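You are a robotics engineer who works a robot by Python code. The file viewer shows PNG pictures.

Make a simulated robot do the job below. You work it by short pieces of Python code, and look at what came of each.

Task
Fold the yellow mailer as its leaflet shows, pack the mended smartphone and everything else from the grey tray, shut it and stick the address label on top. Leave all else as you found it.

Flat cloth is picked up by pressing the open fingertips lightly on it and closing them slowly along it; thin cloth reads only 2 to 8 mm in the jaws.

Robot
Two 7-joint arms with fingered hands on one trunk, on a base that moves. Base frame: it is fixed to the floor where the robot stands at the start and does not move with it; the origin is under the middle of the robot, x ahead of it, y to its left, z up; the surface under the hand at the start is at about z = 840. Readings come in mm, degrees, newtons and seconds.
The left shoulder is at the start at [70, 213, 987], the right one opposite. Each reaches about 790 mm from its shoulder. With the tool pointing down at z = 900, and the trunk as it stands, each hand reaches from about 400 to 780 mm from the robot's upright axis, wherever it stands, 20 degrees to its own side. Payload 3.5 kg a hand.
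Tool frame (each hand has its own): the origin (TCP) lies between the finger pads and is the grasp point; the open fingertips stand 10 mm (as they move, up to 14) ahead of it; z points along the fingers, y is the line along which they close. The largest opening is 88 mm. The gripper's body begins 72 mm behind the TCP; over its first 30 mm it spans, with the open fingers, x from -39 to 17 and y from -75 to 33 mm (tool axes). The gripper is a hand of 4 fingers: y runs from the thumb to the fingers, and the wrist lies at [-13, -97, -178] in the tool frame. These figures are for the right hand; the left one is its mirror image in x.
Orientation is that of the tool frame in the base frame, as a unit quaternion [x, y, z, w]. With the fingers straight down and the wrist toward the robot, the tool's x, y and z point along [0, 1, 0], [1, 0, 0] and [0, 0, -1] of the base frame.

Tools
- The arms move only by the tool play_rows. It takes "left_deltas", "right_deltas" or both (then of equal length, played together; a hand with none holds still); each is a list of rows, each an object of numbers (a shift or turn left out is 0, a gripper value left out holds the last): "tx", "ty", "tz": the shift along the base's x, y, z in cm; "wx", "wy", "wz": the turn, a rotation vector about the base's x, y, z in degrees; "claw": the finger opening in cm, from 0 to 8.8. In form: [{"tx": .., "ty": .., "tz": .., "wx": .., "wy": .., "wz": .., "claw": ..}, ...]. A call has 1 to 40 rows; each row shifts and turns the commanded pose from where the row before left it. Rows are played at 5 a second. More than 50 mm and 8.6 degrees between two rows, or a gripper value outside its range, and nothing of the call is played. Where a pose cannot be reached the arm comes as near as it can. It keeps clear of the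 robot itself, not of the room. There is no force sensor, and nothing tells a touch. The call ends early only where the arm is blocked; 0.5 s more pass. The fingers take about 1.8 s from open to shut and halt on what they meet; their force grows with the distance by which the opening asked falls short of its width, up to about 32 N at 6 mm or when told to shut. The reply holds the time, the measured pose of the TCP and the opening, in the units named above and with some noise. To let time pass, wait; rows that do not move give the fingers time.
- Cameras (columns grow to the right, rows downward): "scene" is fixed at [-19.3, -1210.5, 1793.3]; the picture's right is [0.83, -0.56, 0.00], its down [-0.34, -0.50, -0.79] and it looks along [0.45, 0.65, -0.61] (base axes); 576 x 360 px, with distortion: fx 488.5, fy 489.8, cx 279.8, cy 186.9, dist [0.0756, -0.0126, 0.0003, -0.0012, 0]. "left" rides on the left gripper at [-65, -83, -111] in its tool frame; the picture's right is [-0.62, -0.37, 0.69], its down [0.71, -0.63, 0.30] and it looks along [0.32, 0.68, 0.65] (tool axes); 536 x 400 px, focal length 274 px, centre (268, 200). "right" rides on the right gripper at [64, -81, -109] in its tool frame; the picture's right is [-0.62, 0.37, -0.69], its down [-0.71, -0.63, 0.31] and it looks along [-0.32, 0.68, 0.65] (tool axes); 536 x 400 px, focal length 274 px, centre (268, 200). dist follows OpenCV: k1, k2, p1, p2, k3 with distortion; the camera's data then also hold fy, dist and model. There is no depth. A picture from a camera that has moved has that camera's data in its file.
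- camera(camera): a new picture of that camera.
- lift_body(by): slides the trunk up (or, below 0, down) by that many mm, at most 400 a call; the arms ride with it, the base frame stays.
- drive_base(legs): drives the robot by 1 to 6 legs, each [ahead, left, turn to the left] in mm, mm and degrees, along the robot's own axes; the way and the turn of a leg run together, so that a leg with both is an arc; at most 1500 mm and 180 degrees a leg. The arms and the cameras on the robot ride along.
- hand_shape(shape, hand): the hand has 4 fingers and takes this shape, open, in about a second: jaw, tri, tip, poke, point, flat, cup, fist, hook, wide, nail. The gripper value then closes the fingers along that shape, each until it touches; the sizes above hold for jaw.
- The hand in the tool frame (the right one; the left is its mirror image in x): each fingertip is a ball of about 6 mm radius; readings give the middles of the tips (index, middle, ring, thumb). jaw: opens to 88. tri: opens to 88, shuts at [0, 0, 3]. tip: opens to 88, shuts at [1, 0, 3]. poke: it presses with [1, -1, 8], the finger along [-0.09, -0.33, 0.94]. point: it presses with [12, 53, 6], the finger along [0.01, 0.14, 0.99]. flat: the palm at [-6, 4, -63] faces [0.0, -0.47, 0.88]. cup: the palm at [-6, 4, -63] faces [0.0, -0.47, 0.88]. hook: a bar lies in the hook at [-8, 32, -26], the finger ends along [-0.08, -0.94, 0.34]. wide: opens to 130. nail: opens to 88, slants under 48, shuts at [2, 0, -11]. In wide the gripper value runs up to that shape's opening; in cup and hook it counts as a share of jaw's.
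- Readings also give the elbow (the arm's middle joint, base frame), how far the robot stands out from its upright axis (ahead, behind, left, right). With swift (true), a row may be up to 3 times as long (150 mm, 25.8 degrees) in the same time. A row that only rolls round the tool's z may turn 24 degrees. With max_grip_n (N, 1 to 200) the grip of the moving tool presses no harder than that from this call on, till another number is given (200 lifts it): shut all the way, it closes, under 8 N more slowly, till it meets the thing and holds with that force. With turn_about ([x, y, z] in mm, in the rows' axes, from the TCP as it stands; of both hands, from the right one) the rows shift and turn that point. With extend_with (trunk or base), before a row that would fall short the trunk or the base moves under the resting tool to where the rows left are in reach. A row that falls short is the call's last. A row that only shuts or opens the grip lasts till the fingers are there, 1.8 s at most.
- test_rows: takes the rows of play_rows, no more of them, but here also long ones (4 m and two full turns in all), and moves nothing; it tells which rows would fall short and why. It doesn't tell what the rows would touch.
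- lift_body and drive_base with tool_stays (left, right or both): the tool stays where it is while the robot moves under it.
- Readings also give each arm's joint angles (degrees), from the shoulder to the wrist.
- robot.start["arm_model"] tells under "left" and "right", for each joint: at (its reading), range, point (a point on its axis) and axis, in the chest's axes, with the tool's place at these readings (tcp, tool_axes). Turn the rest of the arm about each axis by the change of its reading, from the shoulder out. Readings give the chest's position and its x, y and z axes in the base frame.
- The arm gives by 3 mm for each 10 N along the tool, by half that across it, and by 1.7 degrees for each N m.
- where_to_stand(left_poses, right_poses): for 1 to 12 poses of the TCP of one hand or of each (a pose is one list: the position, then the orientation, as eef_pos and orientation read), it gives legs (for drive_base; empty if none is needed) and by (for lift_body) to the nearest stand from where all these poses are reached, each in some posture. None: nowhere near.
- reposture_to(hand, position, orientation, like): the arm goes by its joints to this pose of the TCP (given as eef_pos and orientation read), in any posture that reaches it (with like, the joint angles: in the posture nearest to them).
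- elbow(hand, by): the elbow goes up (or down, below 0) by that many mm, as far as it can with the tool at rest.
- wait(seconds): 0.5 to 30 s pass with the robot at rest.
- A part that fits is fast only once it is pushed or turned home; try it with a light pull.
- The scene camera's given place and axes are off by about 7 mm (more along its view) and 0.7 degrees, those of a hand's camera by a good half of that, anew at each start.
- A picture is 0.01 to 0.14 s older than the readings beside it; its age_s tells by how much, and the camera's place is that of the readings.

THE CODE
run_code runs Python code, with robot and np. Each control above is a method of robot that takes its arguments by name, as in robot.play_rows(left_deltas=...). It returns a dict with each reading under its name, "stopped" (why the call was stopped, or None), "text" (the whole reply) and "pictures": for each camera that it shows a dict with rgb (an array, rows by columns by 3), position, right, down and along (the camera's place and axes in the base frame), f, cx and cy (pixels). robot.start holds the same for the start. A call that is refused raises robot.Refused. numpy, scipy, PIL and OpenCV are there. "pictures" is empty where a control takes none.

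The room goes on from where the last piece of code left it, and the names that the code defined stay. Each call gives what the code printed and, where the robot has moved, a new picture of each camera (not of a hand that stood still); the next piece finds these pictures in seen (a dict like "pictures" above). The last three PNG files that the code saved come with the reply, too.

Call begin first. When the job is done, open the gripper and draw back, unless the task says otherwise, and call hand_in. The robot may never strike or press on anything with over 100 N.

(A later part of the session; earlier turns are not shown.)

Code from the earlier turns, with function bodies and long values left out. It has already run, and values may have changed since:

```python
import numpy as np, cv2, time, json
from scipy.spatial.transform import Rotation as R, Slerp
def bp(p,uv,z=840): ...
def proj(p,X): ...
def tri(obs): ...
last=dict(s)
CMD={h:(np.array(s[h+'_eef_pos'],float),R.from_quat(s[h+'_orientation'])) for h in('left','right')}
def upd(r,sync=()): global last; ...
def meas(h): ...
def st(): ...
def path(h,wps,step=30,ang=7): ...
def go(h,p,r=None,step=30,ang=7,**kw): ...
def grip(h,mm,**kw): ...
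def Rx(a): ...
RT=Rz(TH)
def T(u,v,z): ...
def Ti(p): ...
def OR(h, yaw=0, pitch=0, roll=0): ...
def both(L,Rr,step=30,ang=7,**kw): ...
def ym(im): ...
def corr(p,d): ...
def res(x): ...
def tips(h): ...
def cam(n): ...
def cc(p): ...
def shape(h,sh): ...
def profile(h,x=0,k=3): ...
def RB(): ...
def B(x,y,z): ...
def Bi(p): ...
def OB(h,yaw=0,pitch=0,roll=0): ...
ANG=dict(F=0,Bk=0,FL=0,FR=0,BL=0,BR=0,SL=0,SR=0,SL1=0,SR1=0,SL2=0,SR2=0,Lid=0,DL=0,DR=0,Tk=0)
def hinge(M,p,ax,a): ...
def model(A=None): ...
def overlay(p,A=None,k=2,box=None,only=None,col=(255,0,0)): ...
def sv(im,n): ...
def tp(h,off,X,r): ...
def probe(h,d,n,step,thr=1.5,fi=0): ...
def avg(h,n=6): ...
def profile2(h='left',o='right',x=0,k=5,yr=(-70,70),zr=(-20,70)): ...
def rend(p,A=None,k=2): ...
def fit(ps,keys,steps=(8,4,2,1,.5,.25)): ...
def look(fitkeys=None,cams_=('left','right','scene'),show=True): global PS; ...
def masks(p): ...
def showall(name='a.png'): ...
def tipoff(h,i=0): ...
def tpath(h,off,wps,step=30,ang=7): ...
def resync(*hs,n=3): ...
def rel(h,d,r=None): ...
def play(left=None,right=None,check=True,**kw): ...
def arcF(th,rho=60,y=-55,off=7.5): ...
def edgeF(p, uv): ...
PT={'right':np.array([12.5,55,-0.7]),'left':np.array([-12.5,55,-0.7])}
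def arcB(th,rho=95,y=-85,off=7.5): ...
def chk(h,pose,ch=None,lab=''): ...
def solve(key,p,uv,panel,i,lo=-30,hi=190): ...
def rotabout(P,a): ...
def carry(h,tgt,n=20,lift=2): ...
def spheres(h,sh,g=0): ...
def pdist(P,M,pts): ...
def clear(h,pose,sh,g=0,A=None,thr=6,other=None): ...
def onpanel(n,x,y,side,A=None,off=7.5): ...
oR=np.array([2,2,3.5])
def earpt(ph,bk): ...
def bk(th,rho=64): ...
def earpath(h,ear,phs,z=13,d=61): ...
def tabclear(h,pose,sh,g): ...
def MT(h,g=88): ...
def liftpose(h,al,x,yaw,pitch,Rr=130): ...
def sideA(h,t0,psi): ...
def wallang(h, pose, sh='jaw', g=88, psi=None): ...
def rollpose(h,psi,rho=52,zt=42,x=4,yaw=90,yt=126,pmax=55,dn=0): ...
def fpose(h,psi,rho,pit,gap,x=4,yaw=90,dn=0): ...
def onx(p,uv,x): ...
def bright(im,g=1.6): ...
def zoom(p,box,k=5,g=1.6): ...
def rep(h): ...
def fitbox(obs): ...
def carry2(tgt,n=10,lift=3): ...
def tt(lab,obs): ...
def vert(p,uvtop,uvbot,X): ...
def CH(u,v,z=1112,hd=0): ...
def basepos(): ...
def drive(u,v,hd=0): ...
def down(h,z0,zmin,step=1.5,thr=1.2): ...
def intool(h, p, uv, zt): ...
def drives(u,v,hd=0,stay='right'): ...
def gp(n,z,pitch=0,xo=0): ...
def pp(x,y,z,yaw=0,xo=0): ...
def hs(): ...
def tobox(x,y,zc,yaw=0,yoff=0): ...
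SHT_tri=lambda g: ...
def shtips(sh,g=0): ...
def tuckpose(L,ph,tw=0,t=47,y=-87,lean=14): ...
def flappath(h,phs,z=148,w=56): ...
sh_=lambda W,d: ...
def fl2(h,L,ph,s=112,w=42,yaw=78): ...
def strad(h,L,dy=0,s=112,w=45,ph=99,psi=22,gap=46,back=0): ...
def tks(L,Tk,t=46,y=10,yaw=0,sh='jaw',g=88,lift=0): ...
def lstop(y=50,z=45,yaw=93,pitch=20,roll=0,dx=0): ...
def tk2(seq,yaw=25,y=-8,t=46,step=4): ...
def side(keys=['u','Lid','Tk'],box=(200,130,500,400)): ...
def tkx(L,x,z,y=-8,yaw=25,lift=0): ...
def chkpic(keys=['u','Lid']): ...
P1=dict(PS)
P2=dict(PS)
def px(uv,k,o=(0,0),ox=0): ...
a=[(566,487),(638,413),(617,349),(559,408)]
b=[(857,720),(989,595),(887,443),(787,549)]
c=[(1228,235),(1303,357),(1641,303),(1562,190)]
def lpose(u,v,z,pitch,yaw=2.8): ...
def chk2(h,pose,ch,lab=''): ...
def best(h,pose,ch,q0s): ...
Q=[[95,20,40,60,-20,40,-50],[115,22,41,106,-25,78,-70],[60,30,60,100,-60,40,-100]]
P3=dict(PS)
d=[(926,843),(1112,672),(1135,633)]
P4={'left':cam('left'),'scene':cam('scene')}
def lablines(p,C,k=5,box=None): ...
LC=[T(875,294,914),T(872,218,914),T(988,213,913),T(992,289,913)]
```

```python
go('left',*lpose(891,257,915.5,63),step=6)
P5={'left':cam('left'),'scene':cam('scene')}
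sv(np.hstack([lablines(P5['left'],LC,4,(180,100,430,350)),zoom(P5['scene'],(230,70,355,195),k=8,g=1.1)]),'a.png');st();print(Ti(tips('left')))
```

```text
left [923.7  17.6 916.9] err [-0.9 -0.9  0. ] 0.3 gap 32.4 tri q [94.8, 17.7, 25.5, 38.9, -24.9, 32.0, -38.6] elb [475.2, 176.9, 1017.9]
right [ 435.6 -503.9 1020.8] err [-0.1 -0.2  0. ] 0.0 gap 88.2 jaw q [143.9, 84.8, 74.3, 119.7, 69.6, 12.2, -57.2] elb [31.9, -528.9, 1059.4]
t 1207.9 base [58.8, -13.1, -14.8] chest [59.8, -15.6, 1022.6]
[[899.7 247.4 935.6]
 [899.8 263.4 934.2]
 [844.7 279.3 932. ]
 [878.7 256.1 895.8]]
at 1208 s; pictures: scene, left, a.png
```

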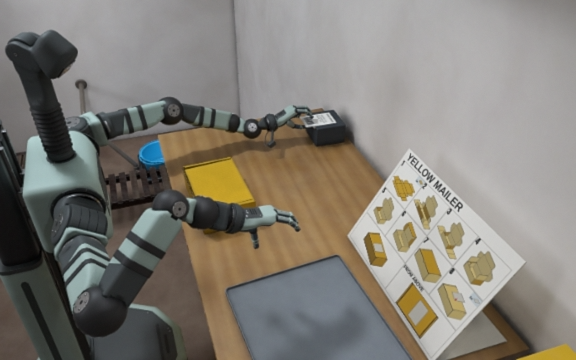

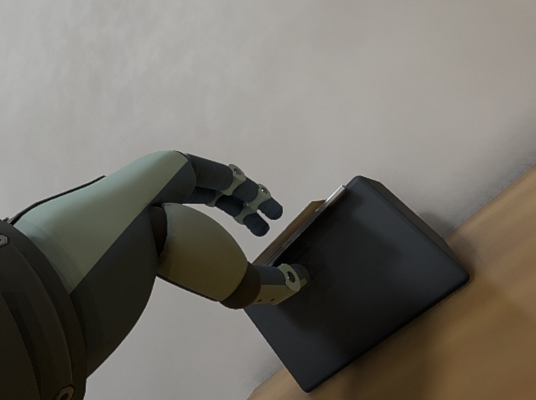

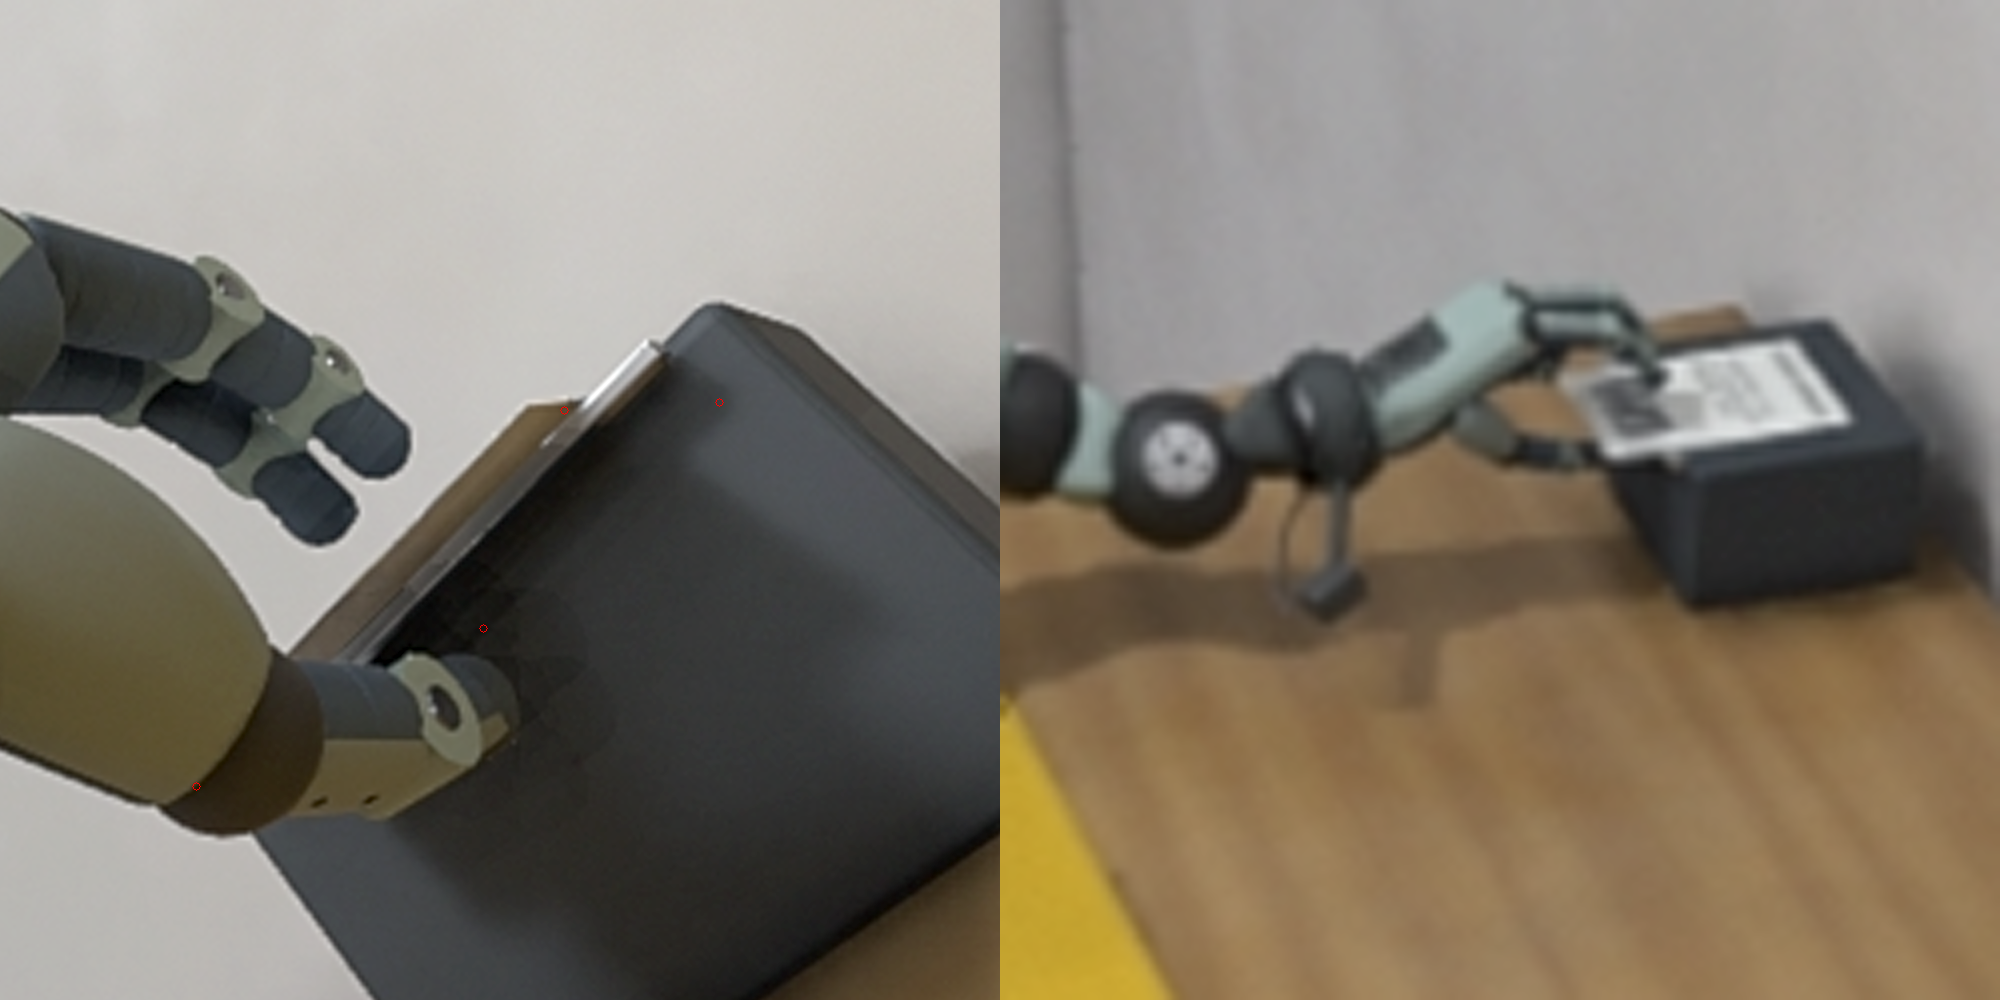

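```python
X,e=tri([(P4['left'],px((612,416),4,(180,100))),(P5['left'],px((527,406),4,(180,100))),(P3['left'],px((718,425),8,(280,170))),(P2['left'],px(b[1],3))]);print(Ti(X),e)
X,e=tri([(P4['left'],px((612,416),4,(180,100))),(P5['left'],px((527,406),4,(180,100))),(P1['scene'],px(c[1],11,(285,95),1072))]);print(Ti(X),e)
X,e=tri([(P4['left'],px((700,366),4,(180,100))),(P5['left'],px((657,345),4,(180,100))),(P3['left'],px((840,338),8,(280,170))),(P2['left'],px((985,535),3))]);print('bar end',Ti(X),e)
```

```text
[868.5 219.6 916.9] [0.9415368214850541, 1.3519188064938203, 1.109821034460779, 0.1699395592153025]
[870.8 218.8 915. ] [3.209950204941993, 5.979674037240897, 1.3593890367487569]
bar end [893.3 206.6 915.2] [0.669099632022883, 0.15143861293083788, 0.5874426866580622, 0.3075532535361503]
at 1208 s; pictures: none, as the robot has not moved
```

```python
go('left',*lpose(885.5,257.5,916.5,63),step=6)
grip('left',12)
play(left=[(CMD['left'][0],CMD['left'][1],0)]+[(CMD['left'][0],CMD['left'][1])]*4,max_grip_n=10)
P6={'left':cam('left'),'scene':cam('scene')}
def lpic(P): sv(np.hstack([zoom(P['left'],(180,100,430,350),k=4,g=1.3),zoom(P['scene'],(230,70,355,195),k=8,g=1.1)]),'a.png')
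lpic(P6);st();print(Ti(tips('left')))
```

```text
left [918.6  18.7 918.4] err [-0.8 -1.7  0.5] 0.4 gap 0.2 tri q [96.4, 18.8, 24.9, 42.5, -26.0, 33.9, -39.9] elb [477.5, 183.3, 1022.4]
right [ 435.5 -504.  1020.7] err [-0.2 -0.3 -0.1] 0.0 gap 88.2 jaw q [143.9, 84.8, 74.3, 119.7, 69.6, 12.2, -57.2] elb [31.9, -528.9, 1059.4]
t 1211.6 base [58.8, -13.1, -14.8] chest [59.6, -15.7, 1022.7]
[[886.7 248.4 921.5]
 [888.1 261.8 922.2]
 [834.1 279.  936.4]
 [881.5 256.  912.7]]
at 1212 s; pictures: scene, left, a.png
```

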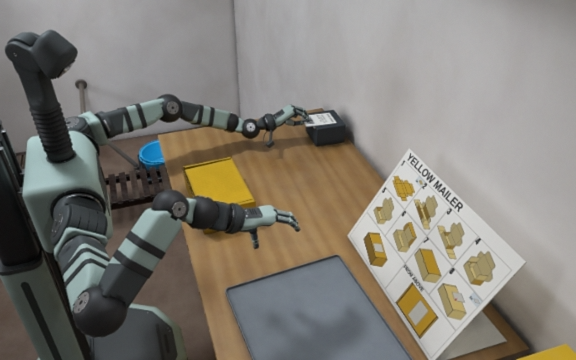

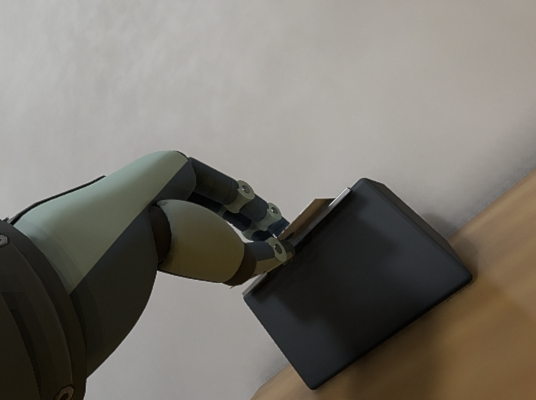

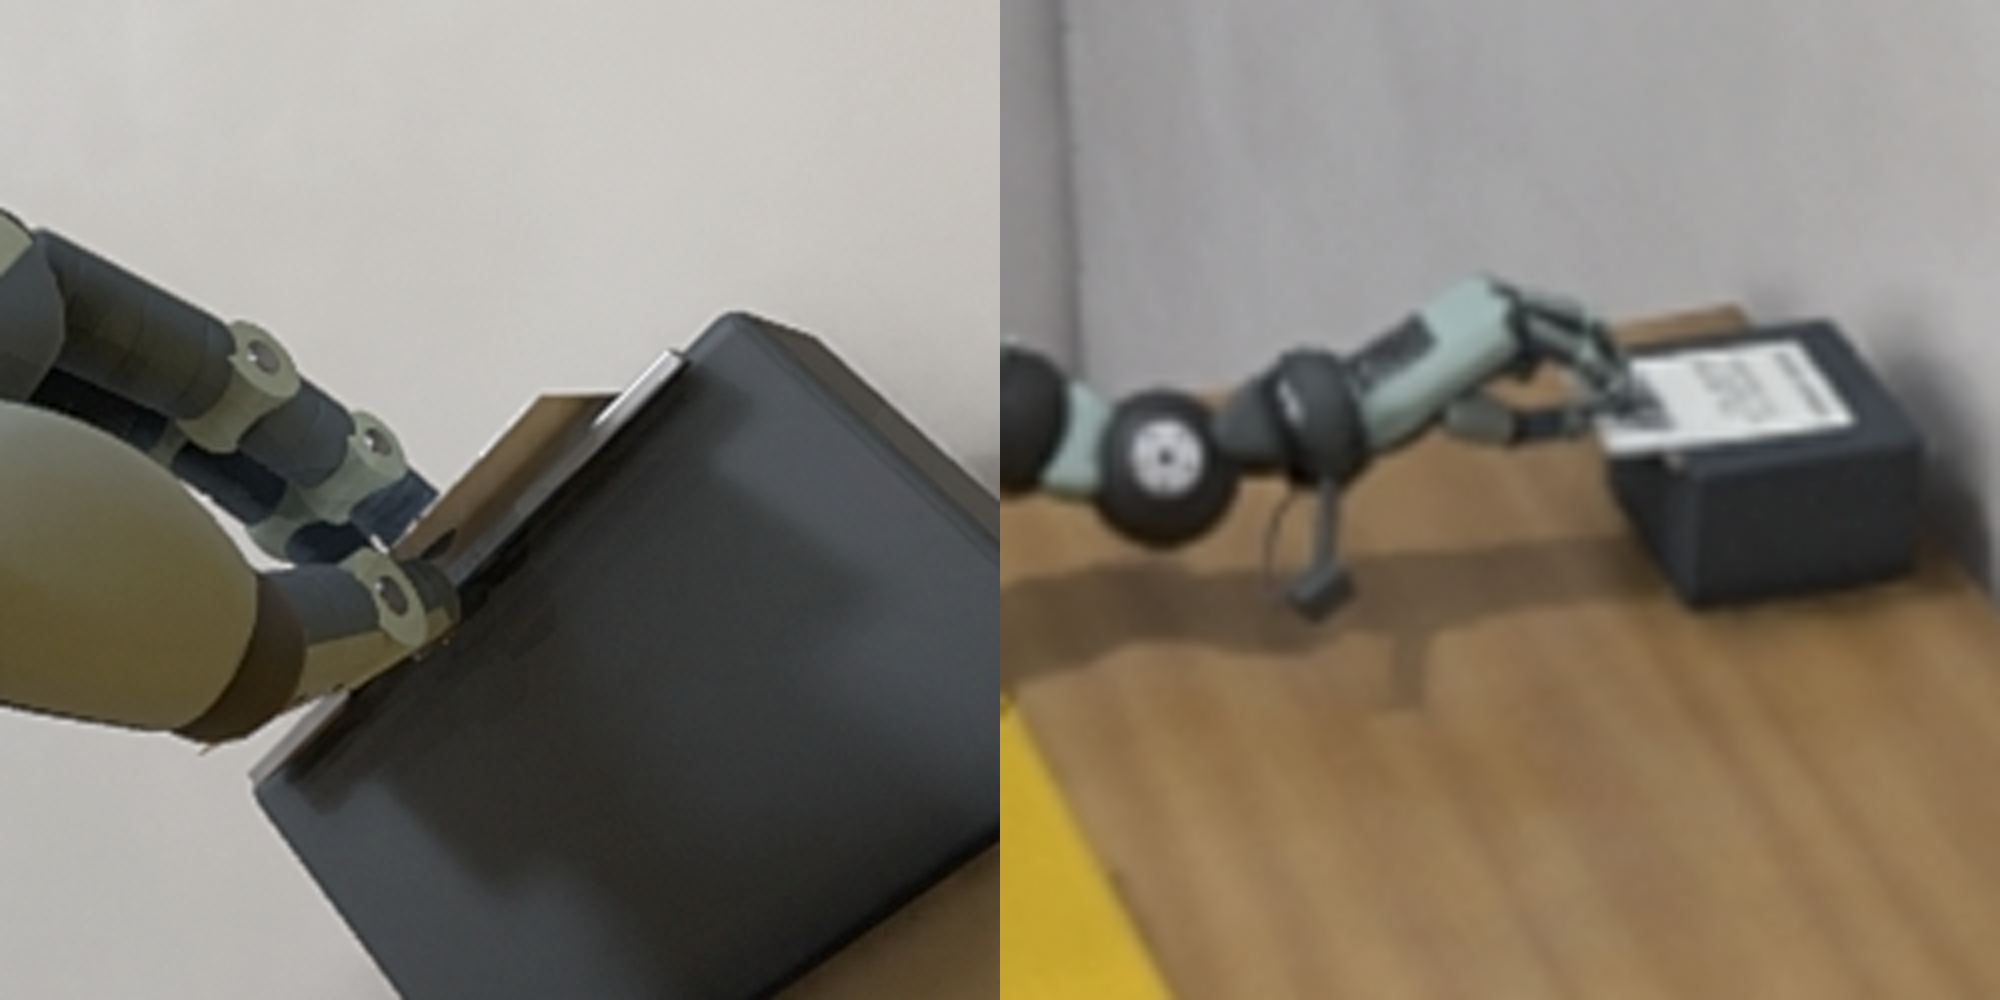

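```python
play(left=path('left',[lpose(884,257.5,928,68),lpose(881,257.5,942,74)],step=3,ang=2))
P7={'left':cam('left'),'scene':cam('scene')}
lpic(P7);st();print(Ti(tips('left')))
```

```text
left [914.4  20.8 942.7] err [-0.5 -0.8 -0.1] 0.1 gap 0.1 tri q [92.1, 17.3, 22.3, 36.2, -34.8, 41.8, -41.0] elb [475.4, 176.9, 1003.7]
right [ 435.6 -503.8 1020.8] err [-0.1 -0.1  0. ] 0.0 gap 88.2 jaw q [143.9, 84.8, 74.3, 119.7, 69.6, 12.2, -57.2] elb [31.9, -528.9, 1059.4]
t 1214.0 base [58.8, -13.1, -14.8] chest [59.8, -15.6, 1022.6]
[[881.5 249.4 946.6]
 [882.1 263.  946.5]
 [825.3 280.3 953.6]
 [878.5 256.6 938.9]]
at 1214 s; pictures: scene, left, a.png
```

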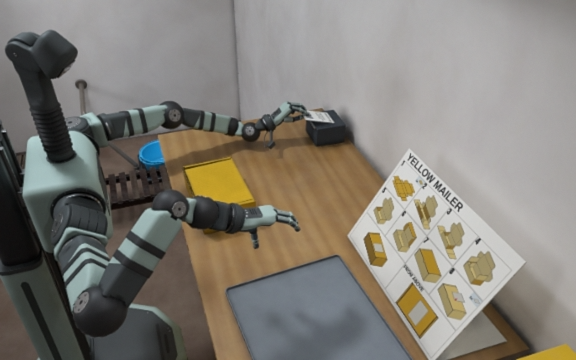

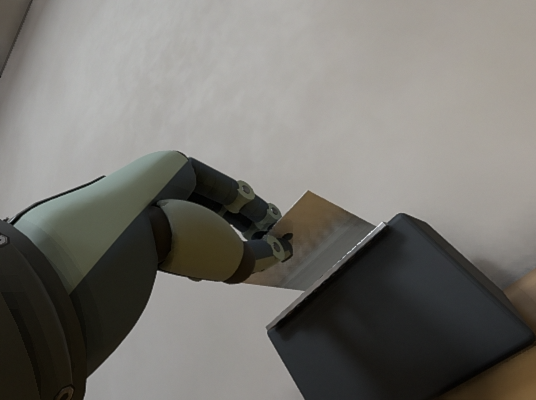

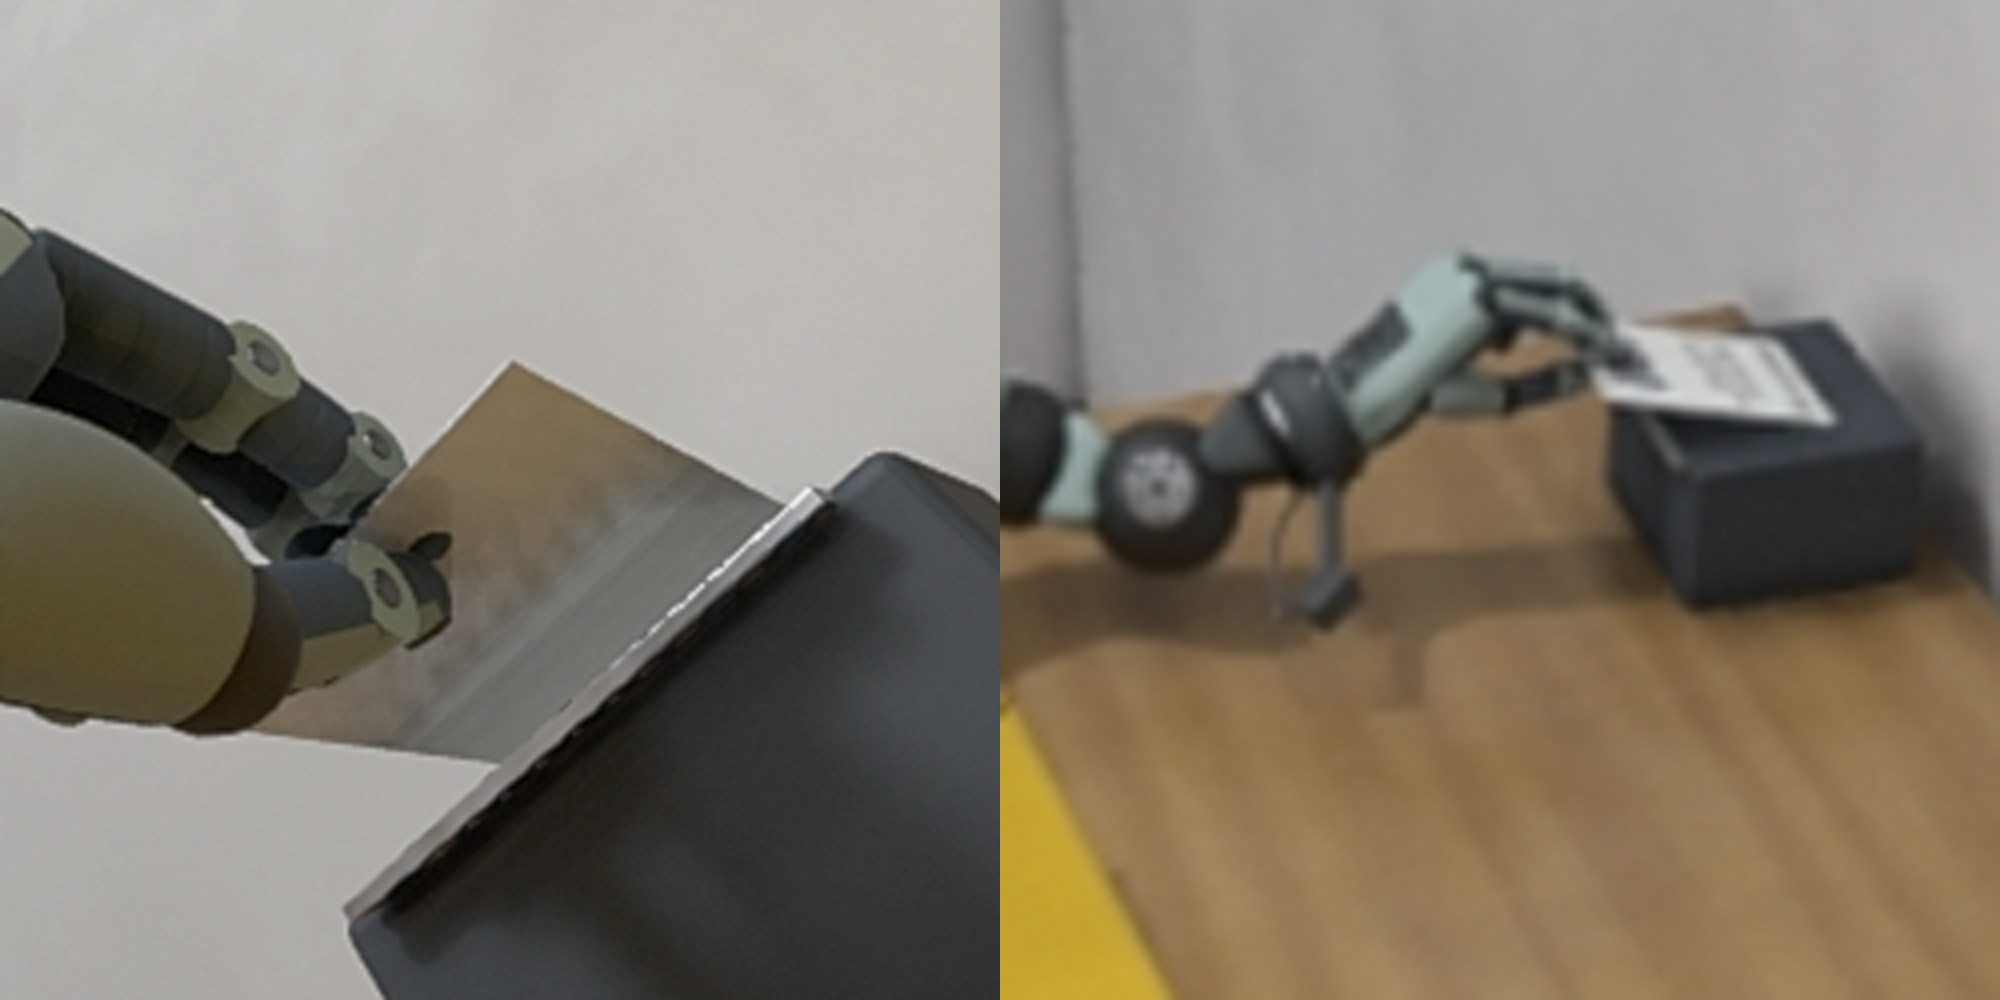

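```python
play(left=path('left',[lpose(878,257.5,975,80)],step=4,ang=2))
play(left=path('left',[lpose(780,240,1000,80)],step=12,ang=2))
P8={'left':cam('left'),'scene':cam('scene')}
sv(np.hstack([zoom(P8['left'],(180,100,430,350),k=4,g=1.3),zoom(P8['scene'],(220,50,345,175),k=8,g=1.1)]),'a.png');st();print(Ti(tips('left')))
```

```text
left [ 811.8   28.9 1001.4] err [-0.9 -1.9  0.9] 0.1 gap 0.1 tri q [112.6, 23.1, 9.8, 78.3, -67.5, 61.6, -72.4] elb [461.6, 212.3, 1096.9]
right [ 435.8 -503.9 1020.7] err [ 0.1 -0.2 -0.1] 0.2 gap 88.2 jaw q [144.1, 84.6, 74.5, 119.4, 69.8, 12.0, -57.1] elb [36.0, -526.8, 1058.7]
t 1218.6 base [58.7, -13.1, -14.8] chest [59.4, -15.3, 1019.8]
[[ 780.4  230.5 1004.7]
 [ 780.1  245.9 1005.6]
 [ 723.2  261.6 1006.7]
 [ 777.2  239.4  997. ]]
at 1219 s; pictures: scene, left, a.png
```

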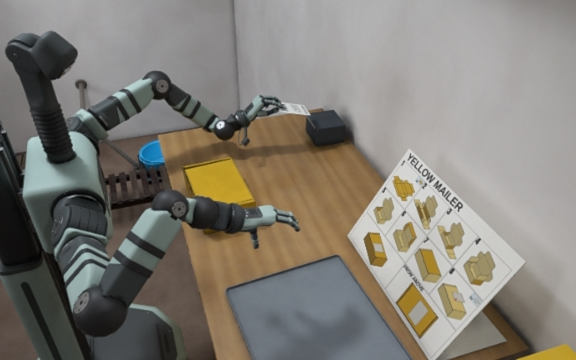

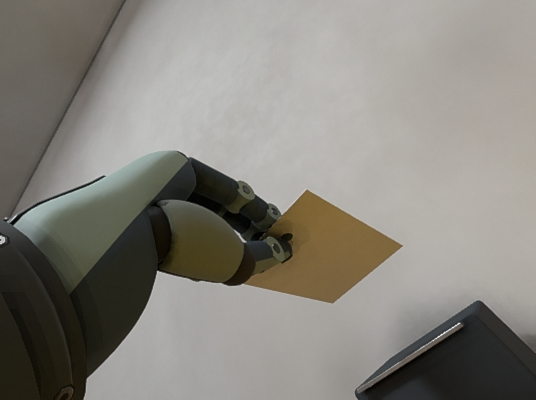

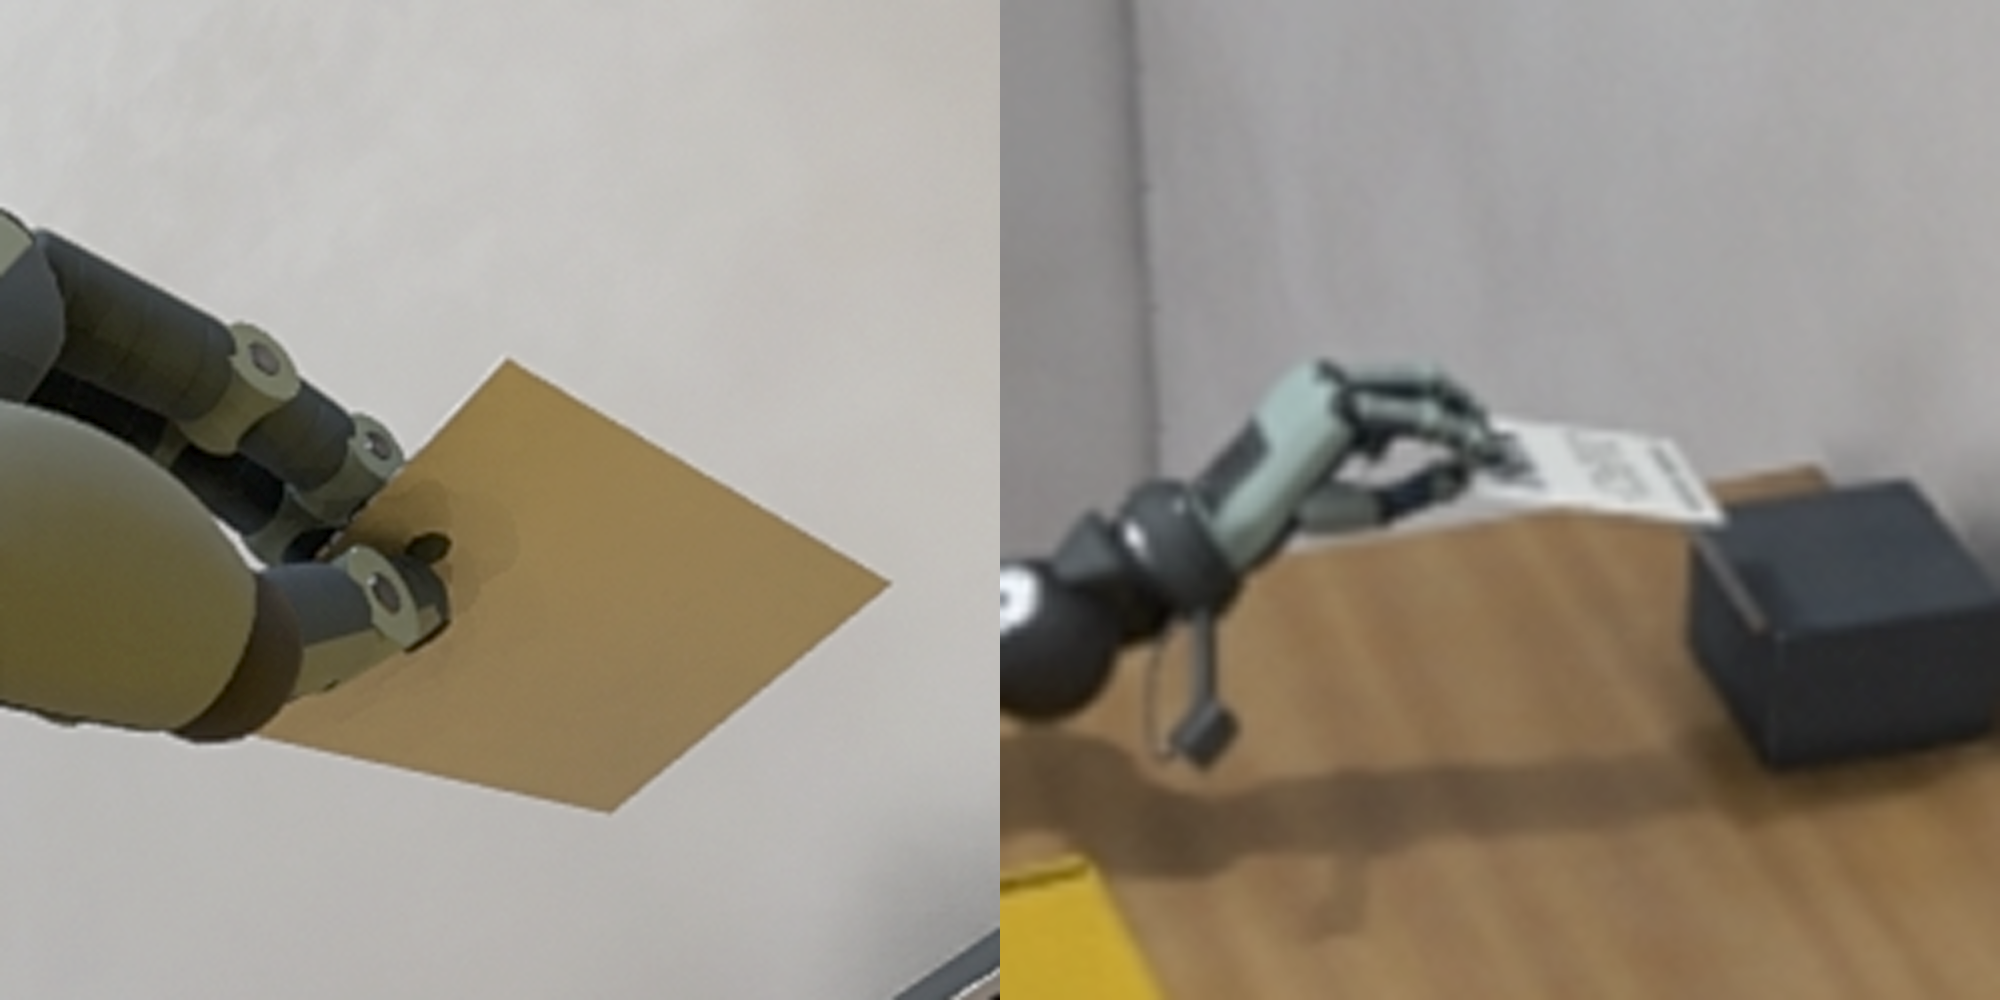

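```python
from scipy.optimize import least_squares
LW,LL=74.5,116
LCs=np.array([[-LL/2,LW/2,0],[-LL/2,-LW/2,0],[LL/2,-LW/2,0],[LL/2,LW/2,0]])  # NL,NR,FR,FL
def fitlabel(obs,edge=None,x0=None):
    pm,rm=meas('left')
    def pose(x): return x[:3],RT*R.from_rotvec(np.radians(x[3:]))
    def res(x):
        c,r=pose(x);W=c+r.apply(LCs);o=[w*(proj(p,W[i])[0]-np.array(uv)) for p,i,uv,w in obs]
        if edge:
            p,i,j,uv=edge;A_,B_=proj(p,W[i])[0],proj(p,W[j])[0];t=(B_-A_)/np.linalg.norm(B_-A_);o.append([t[0]*(uv[1]-A_[1])-t[1]*(uv[0]-A_[0])])
        o.append([r.inv().apply(pm+rm.apply([0,0,3])-c)[2]*0.7])
        return np.concatenate(o)
    o=least_squares(res,np.r_[pm+rm.apply([0,0,45]),0,12,0]);c,r=pose(o.x);print('res',np.round(o.fun,1),'T',Ti(c),'rv',o.x[3:])
    return rm.inv().apply(c-pm),rm.inv()*r
pl,psn=P8['left'],P8['scene'];o4=(180,100)
LP,LR=fitlabel([(pl,1,px((507,358),4,o4),1),(pl,2,px((891,582),4,o4),1),(pl,3,px((612,814),4,o4),1),(psn,3,px((1672,437),8,(220,50),1000),.7),(psn,2,px((1728,525),8,(220,50),1000),.7)],edge=(pl,0,3,px((255,737),4,o4)))
print(LP,np.round(LR.as_matrix(),3),np.round(LP+LR.apply(LCs),1))
```

```text
res [-0.1 -0.1 -0.3  0.6  0.8 -0.3 -0.6 -0.7 -0.6 -1.5  0.2  0.6] T [823.1 237.5 989.2] rv [ 0.3 13.9 -2.6]
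[ 1.7 -3.9 47.8] [[ 0.   1.   0. ]
 [-0.1 -0.   1. ]
 [ 1.  -0.   0.1]] [[ 38.8  -0.  -10.2]
 [-35.7  -0.  -10. ]
 [-35.4  -7.7 105.8]
 [ 39.1  -7.7 105.6]]
at 1219 s; pictures: none, as the robot has not moved
```

```python
QR=[[117,30,52,104,16,-4,-71],[100,20,50,70,0,-20,-70],[90,40,60,80,-30,-30,-60]]
for bu,bv in((-100,-100),(-150,-100),(-190,-80),(-150,-150)):
  for cz in(1020,960):
    print(bu,bv,cz)
    for pit in(66,74): print('   L',pit,best('left',lpose(455,-21,935,pit,0),CH(bu+6,bv,cz),Q),best('left',lpose(455,-21,990,pit,0),CH(bu+6,bv,cz),Q))
    for yaw,pit in((55,25),(40,35)): print('   R',yaw,pit,best('right',tp('right',oR,T(545,-21,930),OR('right',yaw,pit)),CH(bu+6,bv,cz),QR))
print(oR,PT)
```

```text
-100 -100 1020
   L 66 (13, [121, 17, 39, 126, 6, 102, -35], [234, 181, 1145]) (15, [125, 25, 45, 129, 1, 97, -49], [213, 218, 1161])
   L 74 (4, [118, 12, 37, 123, 15, 111, -24], [244, 158, 1133]) (10, [126, 17, 41, 127, 12, 105, -32], [221, 183, 1167])
   R 55 25 (37, [114, 14, 59, 72, 8, -12, -63], [249, -357, 1122])
   R 40 35 (41, [111, 18, 64, 87, 9, 18, -60], [249, -380, 1109])
-100 -100 960
   L 66 (15, [125, 25, 46, 129, 1, 96, -51], [211, 222, 1101]) (14, [120, 36, 63, 130, -2, 91, -71], [202, 266, 1073])
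   L 74 (10, [126, 18, 41, 127, 11, 105, -33], [219, 186, 1110]) (15, [132, 25, 47, 129, 6, 97, -46], [195, 217, 1127])
   R 55 25 (36, [119, 13, 62, 69, 13, -18, -61], [238, -353, 1088])
   R 40 35 (41, [117, 18, 68, 85, 16, 13, -57], [238, -380, 1077])
-150 -100 1020
   L 66 (22, [123, 11, 30, 116, -9, 93, -41], [184, 157, 1155]) (25, [126, 21, 39, 119, -9, 88, -52], [167, 200, 1166])
   L 74 (13, [120, 7, 30, 113, 8, 102, -23], [193, 135, 1142]) (18, [128, 11, 33, 117, 2, 97, -32], [171, 156, 1177])
   R 55 25 (28, [109, 5, 55, 50, 5, -24, -62], [211, -314, 1097])
   R 40 35 (35, [109, 12, 60, 71, 6, 8, -60], [208, -349, 1099])
-150 -100 960
   L 66 (25, [126, 21, 40, 119, -9, 88, -54], [166, 204, 1106]) (25, [121, 33, 59, 119, -4, 82, -68], [158, 252, 1078])
   L 74 (19, [129, 11, 31, 117, -4, 96, -36], [168, 154, 1123]) (25, [134, 17, 35, 118, -12, 90, -50], [148, 186, 1140])
   R 55 25 (26, [114, 3, 56, 46, 7, -30, -58], [202, -305, 1063])
   R 40 35 (35, [114, 12, 64, 69, 12, 3, -57], [198, -347, 1068])
-190 -80 1020
   L 66 (28, [117, 11, 33, 105, -18, 87, -53], [157, 172, 1130]) (33, [119, 19, 43, 107, -17, 82, -63], [145, 211, 1138])
   L 74 (20, [118, 2, 26, 102, -9, 95, -35], [159, 133, 1132]) (25, [124, 8, 30, 105, -15, 90, -46], [143, 158, 1162])
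   R 55 25 (17, [99, -5, 50, 19, -2, -42, -58], [176, -245, 1048])
   R 40 35 (32, [106, 9, 58, 56, 3, -2, -60], [173, -313, 1084])
-190 -80 960
   L 66 (33, [119, 20, 45, 107, -16, 82, -64], [144, 214, 1078]) (36, [117, 27, 62, 108, 0, 78, -65], [135, 247, 1070])
   L 74 (25, [124, 8, 31, 106, -15, 90, -47], [142, 160, 1104]) (31, [127, 16, 39, 107, -19, 84, -60], [129, 196, 1114])
   R 55 25 None
   R 40 35 (31, [112, 8, 60, 54, 8, -7, -58], [165, -309, 1053])
-150 -150 1020
   L 66 (23, [129, 9, 18, 119, -7, 92, -27], [169, 101, 1182]) (22, [136, 16, 20, 122, -19, 85, -44], [143, 136, 1206])
   L 74 (13, [125, 5, 18, 116, 4, 102, -15], [183, 82, 1163]) (20, [135, 7, 18, 120, -4, 95, -23], [153, 93, 1205])
   R 55 25 (19, [107, -4, 54, 40, 4, -26, -57], [210, -316, 1086])
   R 40 35 (27, [106, 4, 63, 63, 9, 8, -59], [213, -356, 1090])
-150 -150 960
   L 66 (22, [136, 17, 21, 122, -20, 84, -46], [141, 141, 1146]) (22, [131, 36, 40, 122, -22, 77, -73], [127, 220, 1107])
   L 74 (20, [135, 9, 20, 120, 1, 95, -21], [151, 102, 1146]) (23, [143, 14, 19, 121, -16, 87, -39], [121, 123, 1172])
   R 55 25 (16, [112, -7, 52, 35, 5, -33, -52], [201, -305, 1049])
   R 40 35 (26, [113, 3, 65, 61, 14, 3, -56], [203, -353, 1061])
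[2.  2.  3.5] {'right': array([12.5, 55. , -0.7]), 'left': array([-12.5,  55. ,  -0.7])}
at 1219 s; pictures: none, as the robot has not moved
```

```python
play(left=path('left',[lpose(760,200,1050,68,0)],step=12,ang=2))
t0=last['time'];drive(-50,-40,0);print(last['time']-t0)
t0=last['time'];drive(-170,-90,0);print(last['time']-t0)
resync('left','right',n=2);st()
P9={'left':cam('left'),'scene':cam('scene')}
print(Ti(CMD['left'][0]),Ti(CMD['right'][0]))
```

```text
base [-53.1 -40.5   0.1]
2.400000000000091
base [-167.8  -87.7   -0.1]
2.099999999999909
resync left [0.  0.1 0. ] 0.07
resync right [ 0.   0.  -0.1] 0.0
left [ 538.6  -35.3 1050.1] err [0. 0. 0.] 0.1 gap 0.1 tri q [129.1, 32.2, 28.9, 98.3, -26.1, 57.7, -63.0] elb [181.2, 226.6, 1160.5]
right [ 190.  -534.2 1019.9] err [0. 0. 0.] 0.0 gap 88.2 jaw q [144.1, 84.6, 74.4, 119.4, 69.8, 12.0, -57.2] elb [-209.3, -561.9, 1059.9]
t 1226.3 base [-184.9, -41.4, -15.1] chest [-183.9, -44.5, 1019.5]
[ 529.4  105.3 1050.1] [ 321.8 -466.8 1019.9]
at 1226 s; pictures: scene, right, left
```

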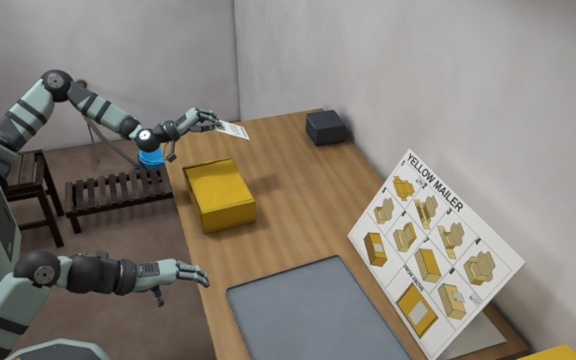

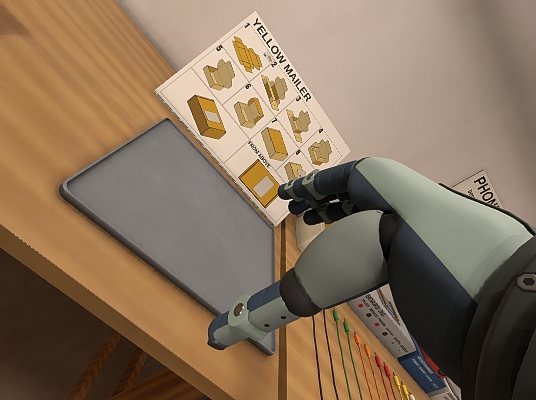

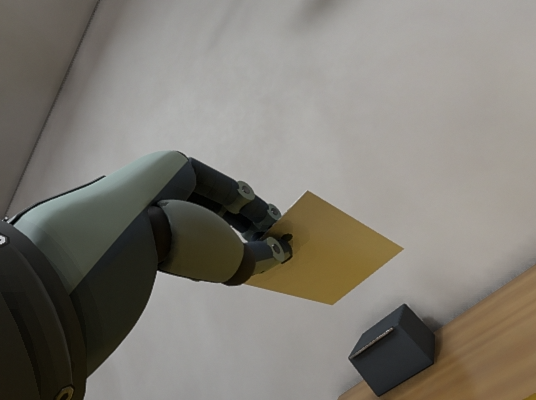

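```python
upd(robot.lift_body(by=-40),('left','right'));resync('left','right',n=2)
shape('right','poke')
play(right=path('right',[tp('right',oR,T(470,-300,1030),OR('right',30,25)),tp('right',oR,T(530,-130,1000),OR('right',45,25))],step=30))
ANG.update(F=89,Bk=90,Lid=91.7,Tk=88,DL=90,DR=90)
look(show=False);fit([PS['right'],PS['scene']],['u','v','a']);showall();st()
```

```text
resync left [ 0.2 -0.2 -0.5] 0.05
resync right [-1.5 -0.2 -1.6] 0.19
right poke [[1.0, 4.1, 3.4], [-8.3, -2.3, -36.2], [-20.5, -5.2, -42.4], [10.3, 0.7, -31.8]] 0.0
fit 9110 -> 6908 {'u': 499.0, 'v': -6.8, 'a': 1.8}
left [ 539.5  -35.4 1011.5] err [ 0.5  0.3 -0.2] 0.1 gap 0.1 tri q [129.3, 32.0, 28.5, 98.6, -26.6, 58.0, -63.1] elb [182.1, 228.6, 1124.3]
right [ 478.6 -266.  1003.1] err [2.2 0.1 0.8] 0.3 gap 0.0 poke q [116.8, 20.6, 73.2, 56.0, 30.3, -23.6, -74.4] elb [58.7, -409.7, 1101.1]
t 1234.2 base [-184.9, -41.4, -15.1] chest [-182.1, -44.4, 981.7]
at 1234 s; pictures: scene, right, left, a.png
```

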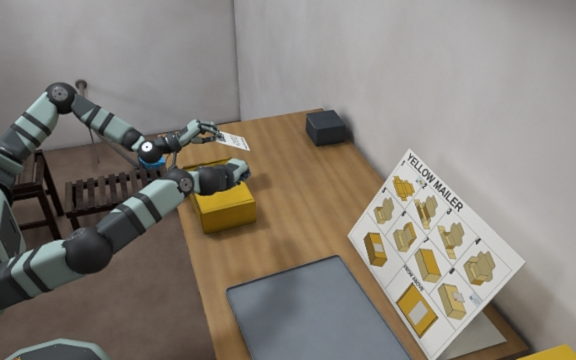

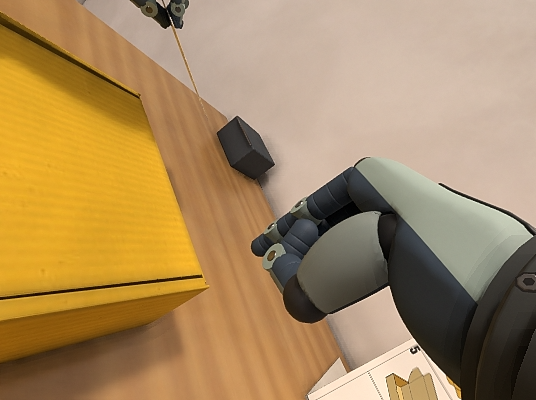

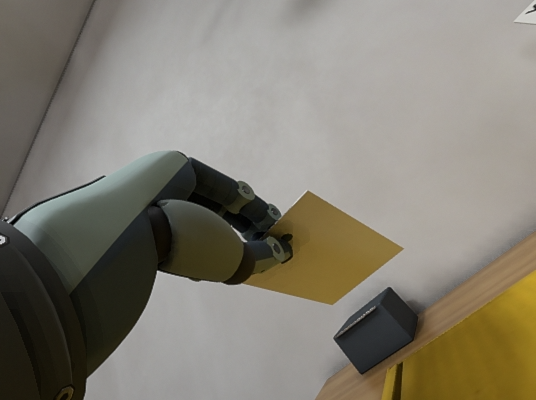

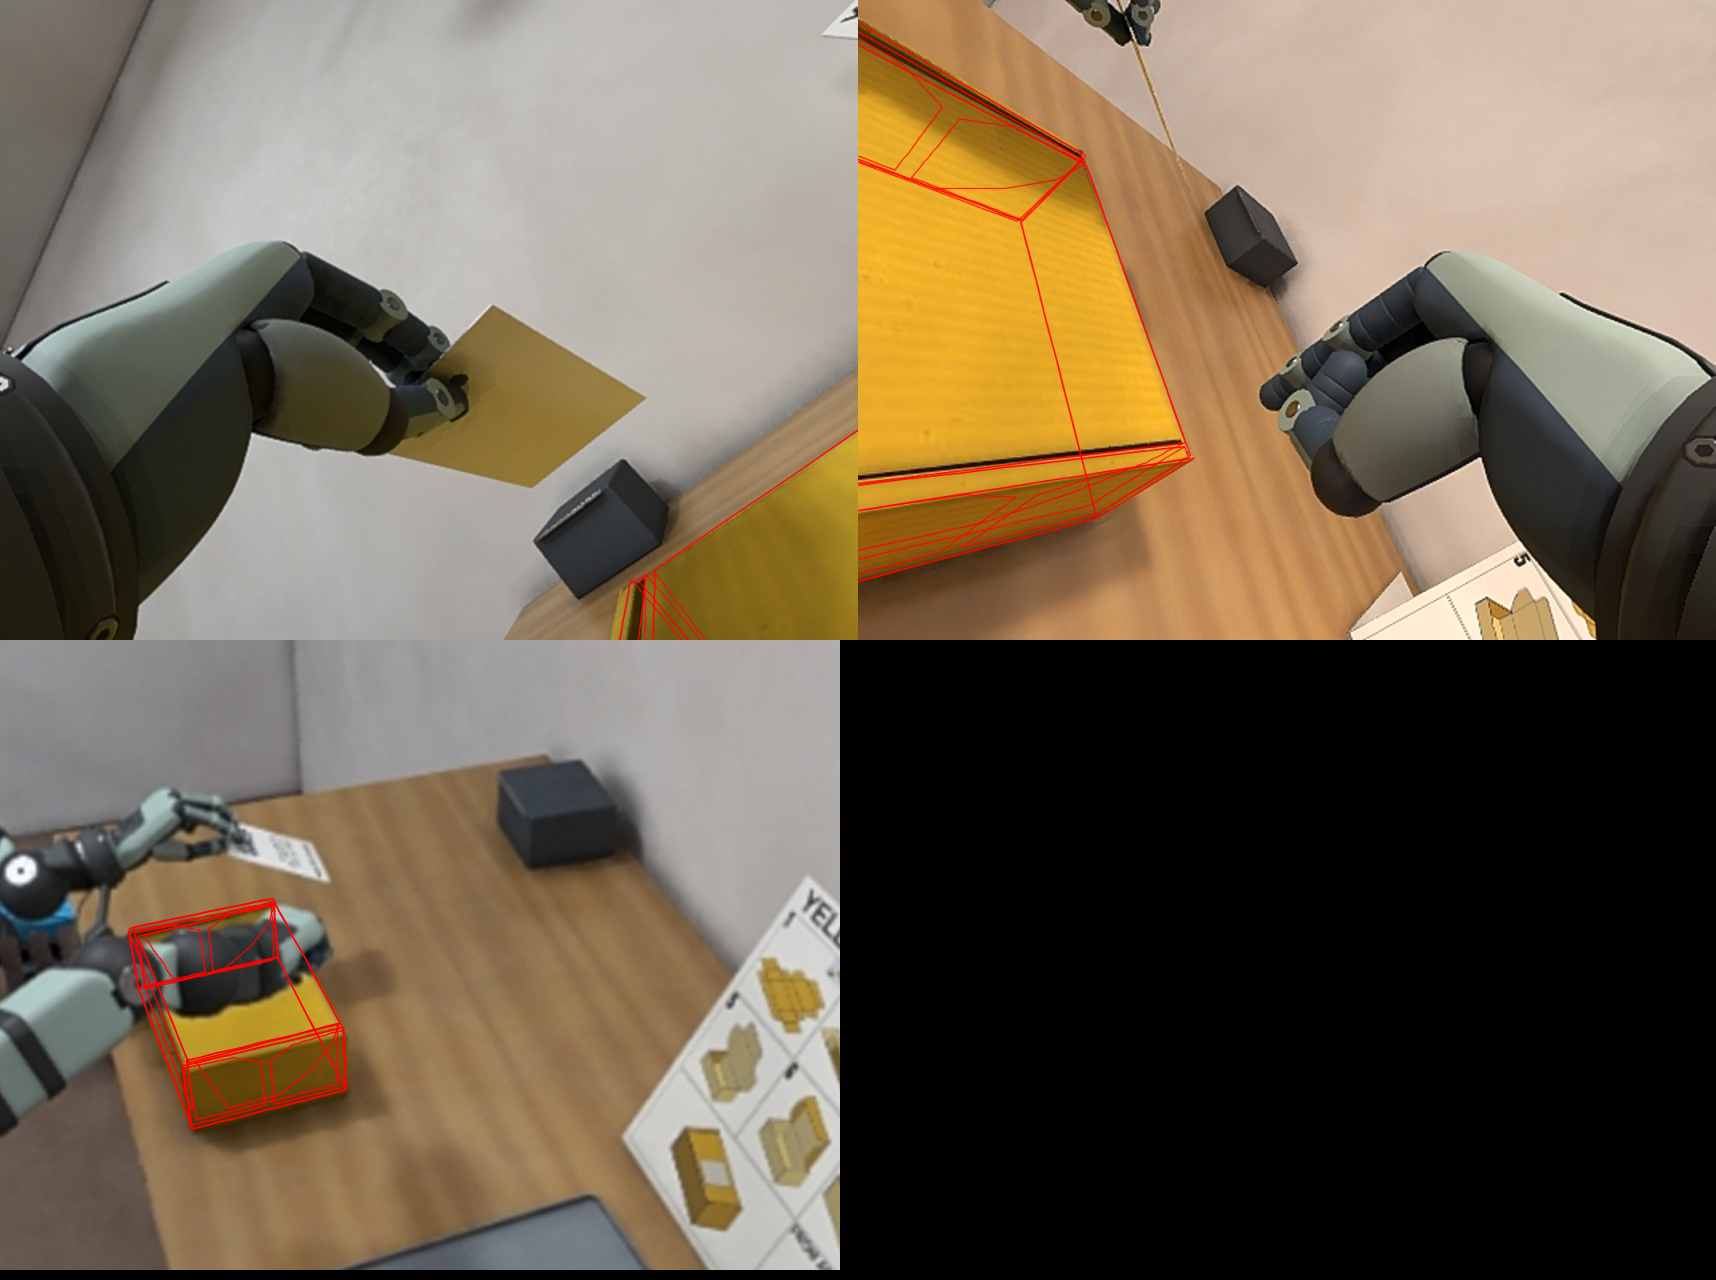

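```python
play(right=path('right',[tp('right',oR,T(470,-200,985),OR('right',75,25))],step=30))
look(show=False);PA=dict(PS)
sv(cv2.resize(PS['right']['rgb'],None,fx=3,fy=3,interpolation=cv2.INTER_CUBIC),'a.png')
sv(overlay(PS['right'],k=3,only=['F','Bk','Lid','SL1','SR1','SR']),'b.png')
```

```text
at 1236 s; pictures: scene, right, a.png, b.png
```

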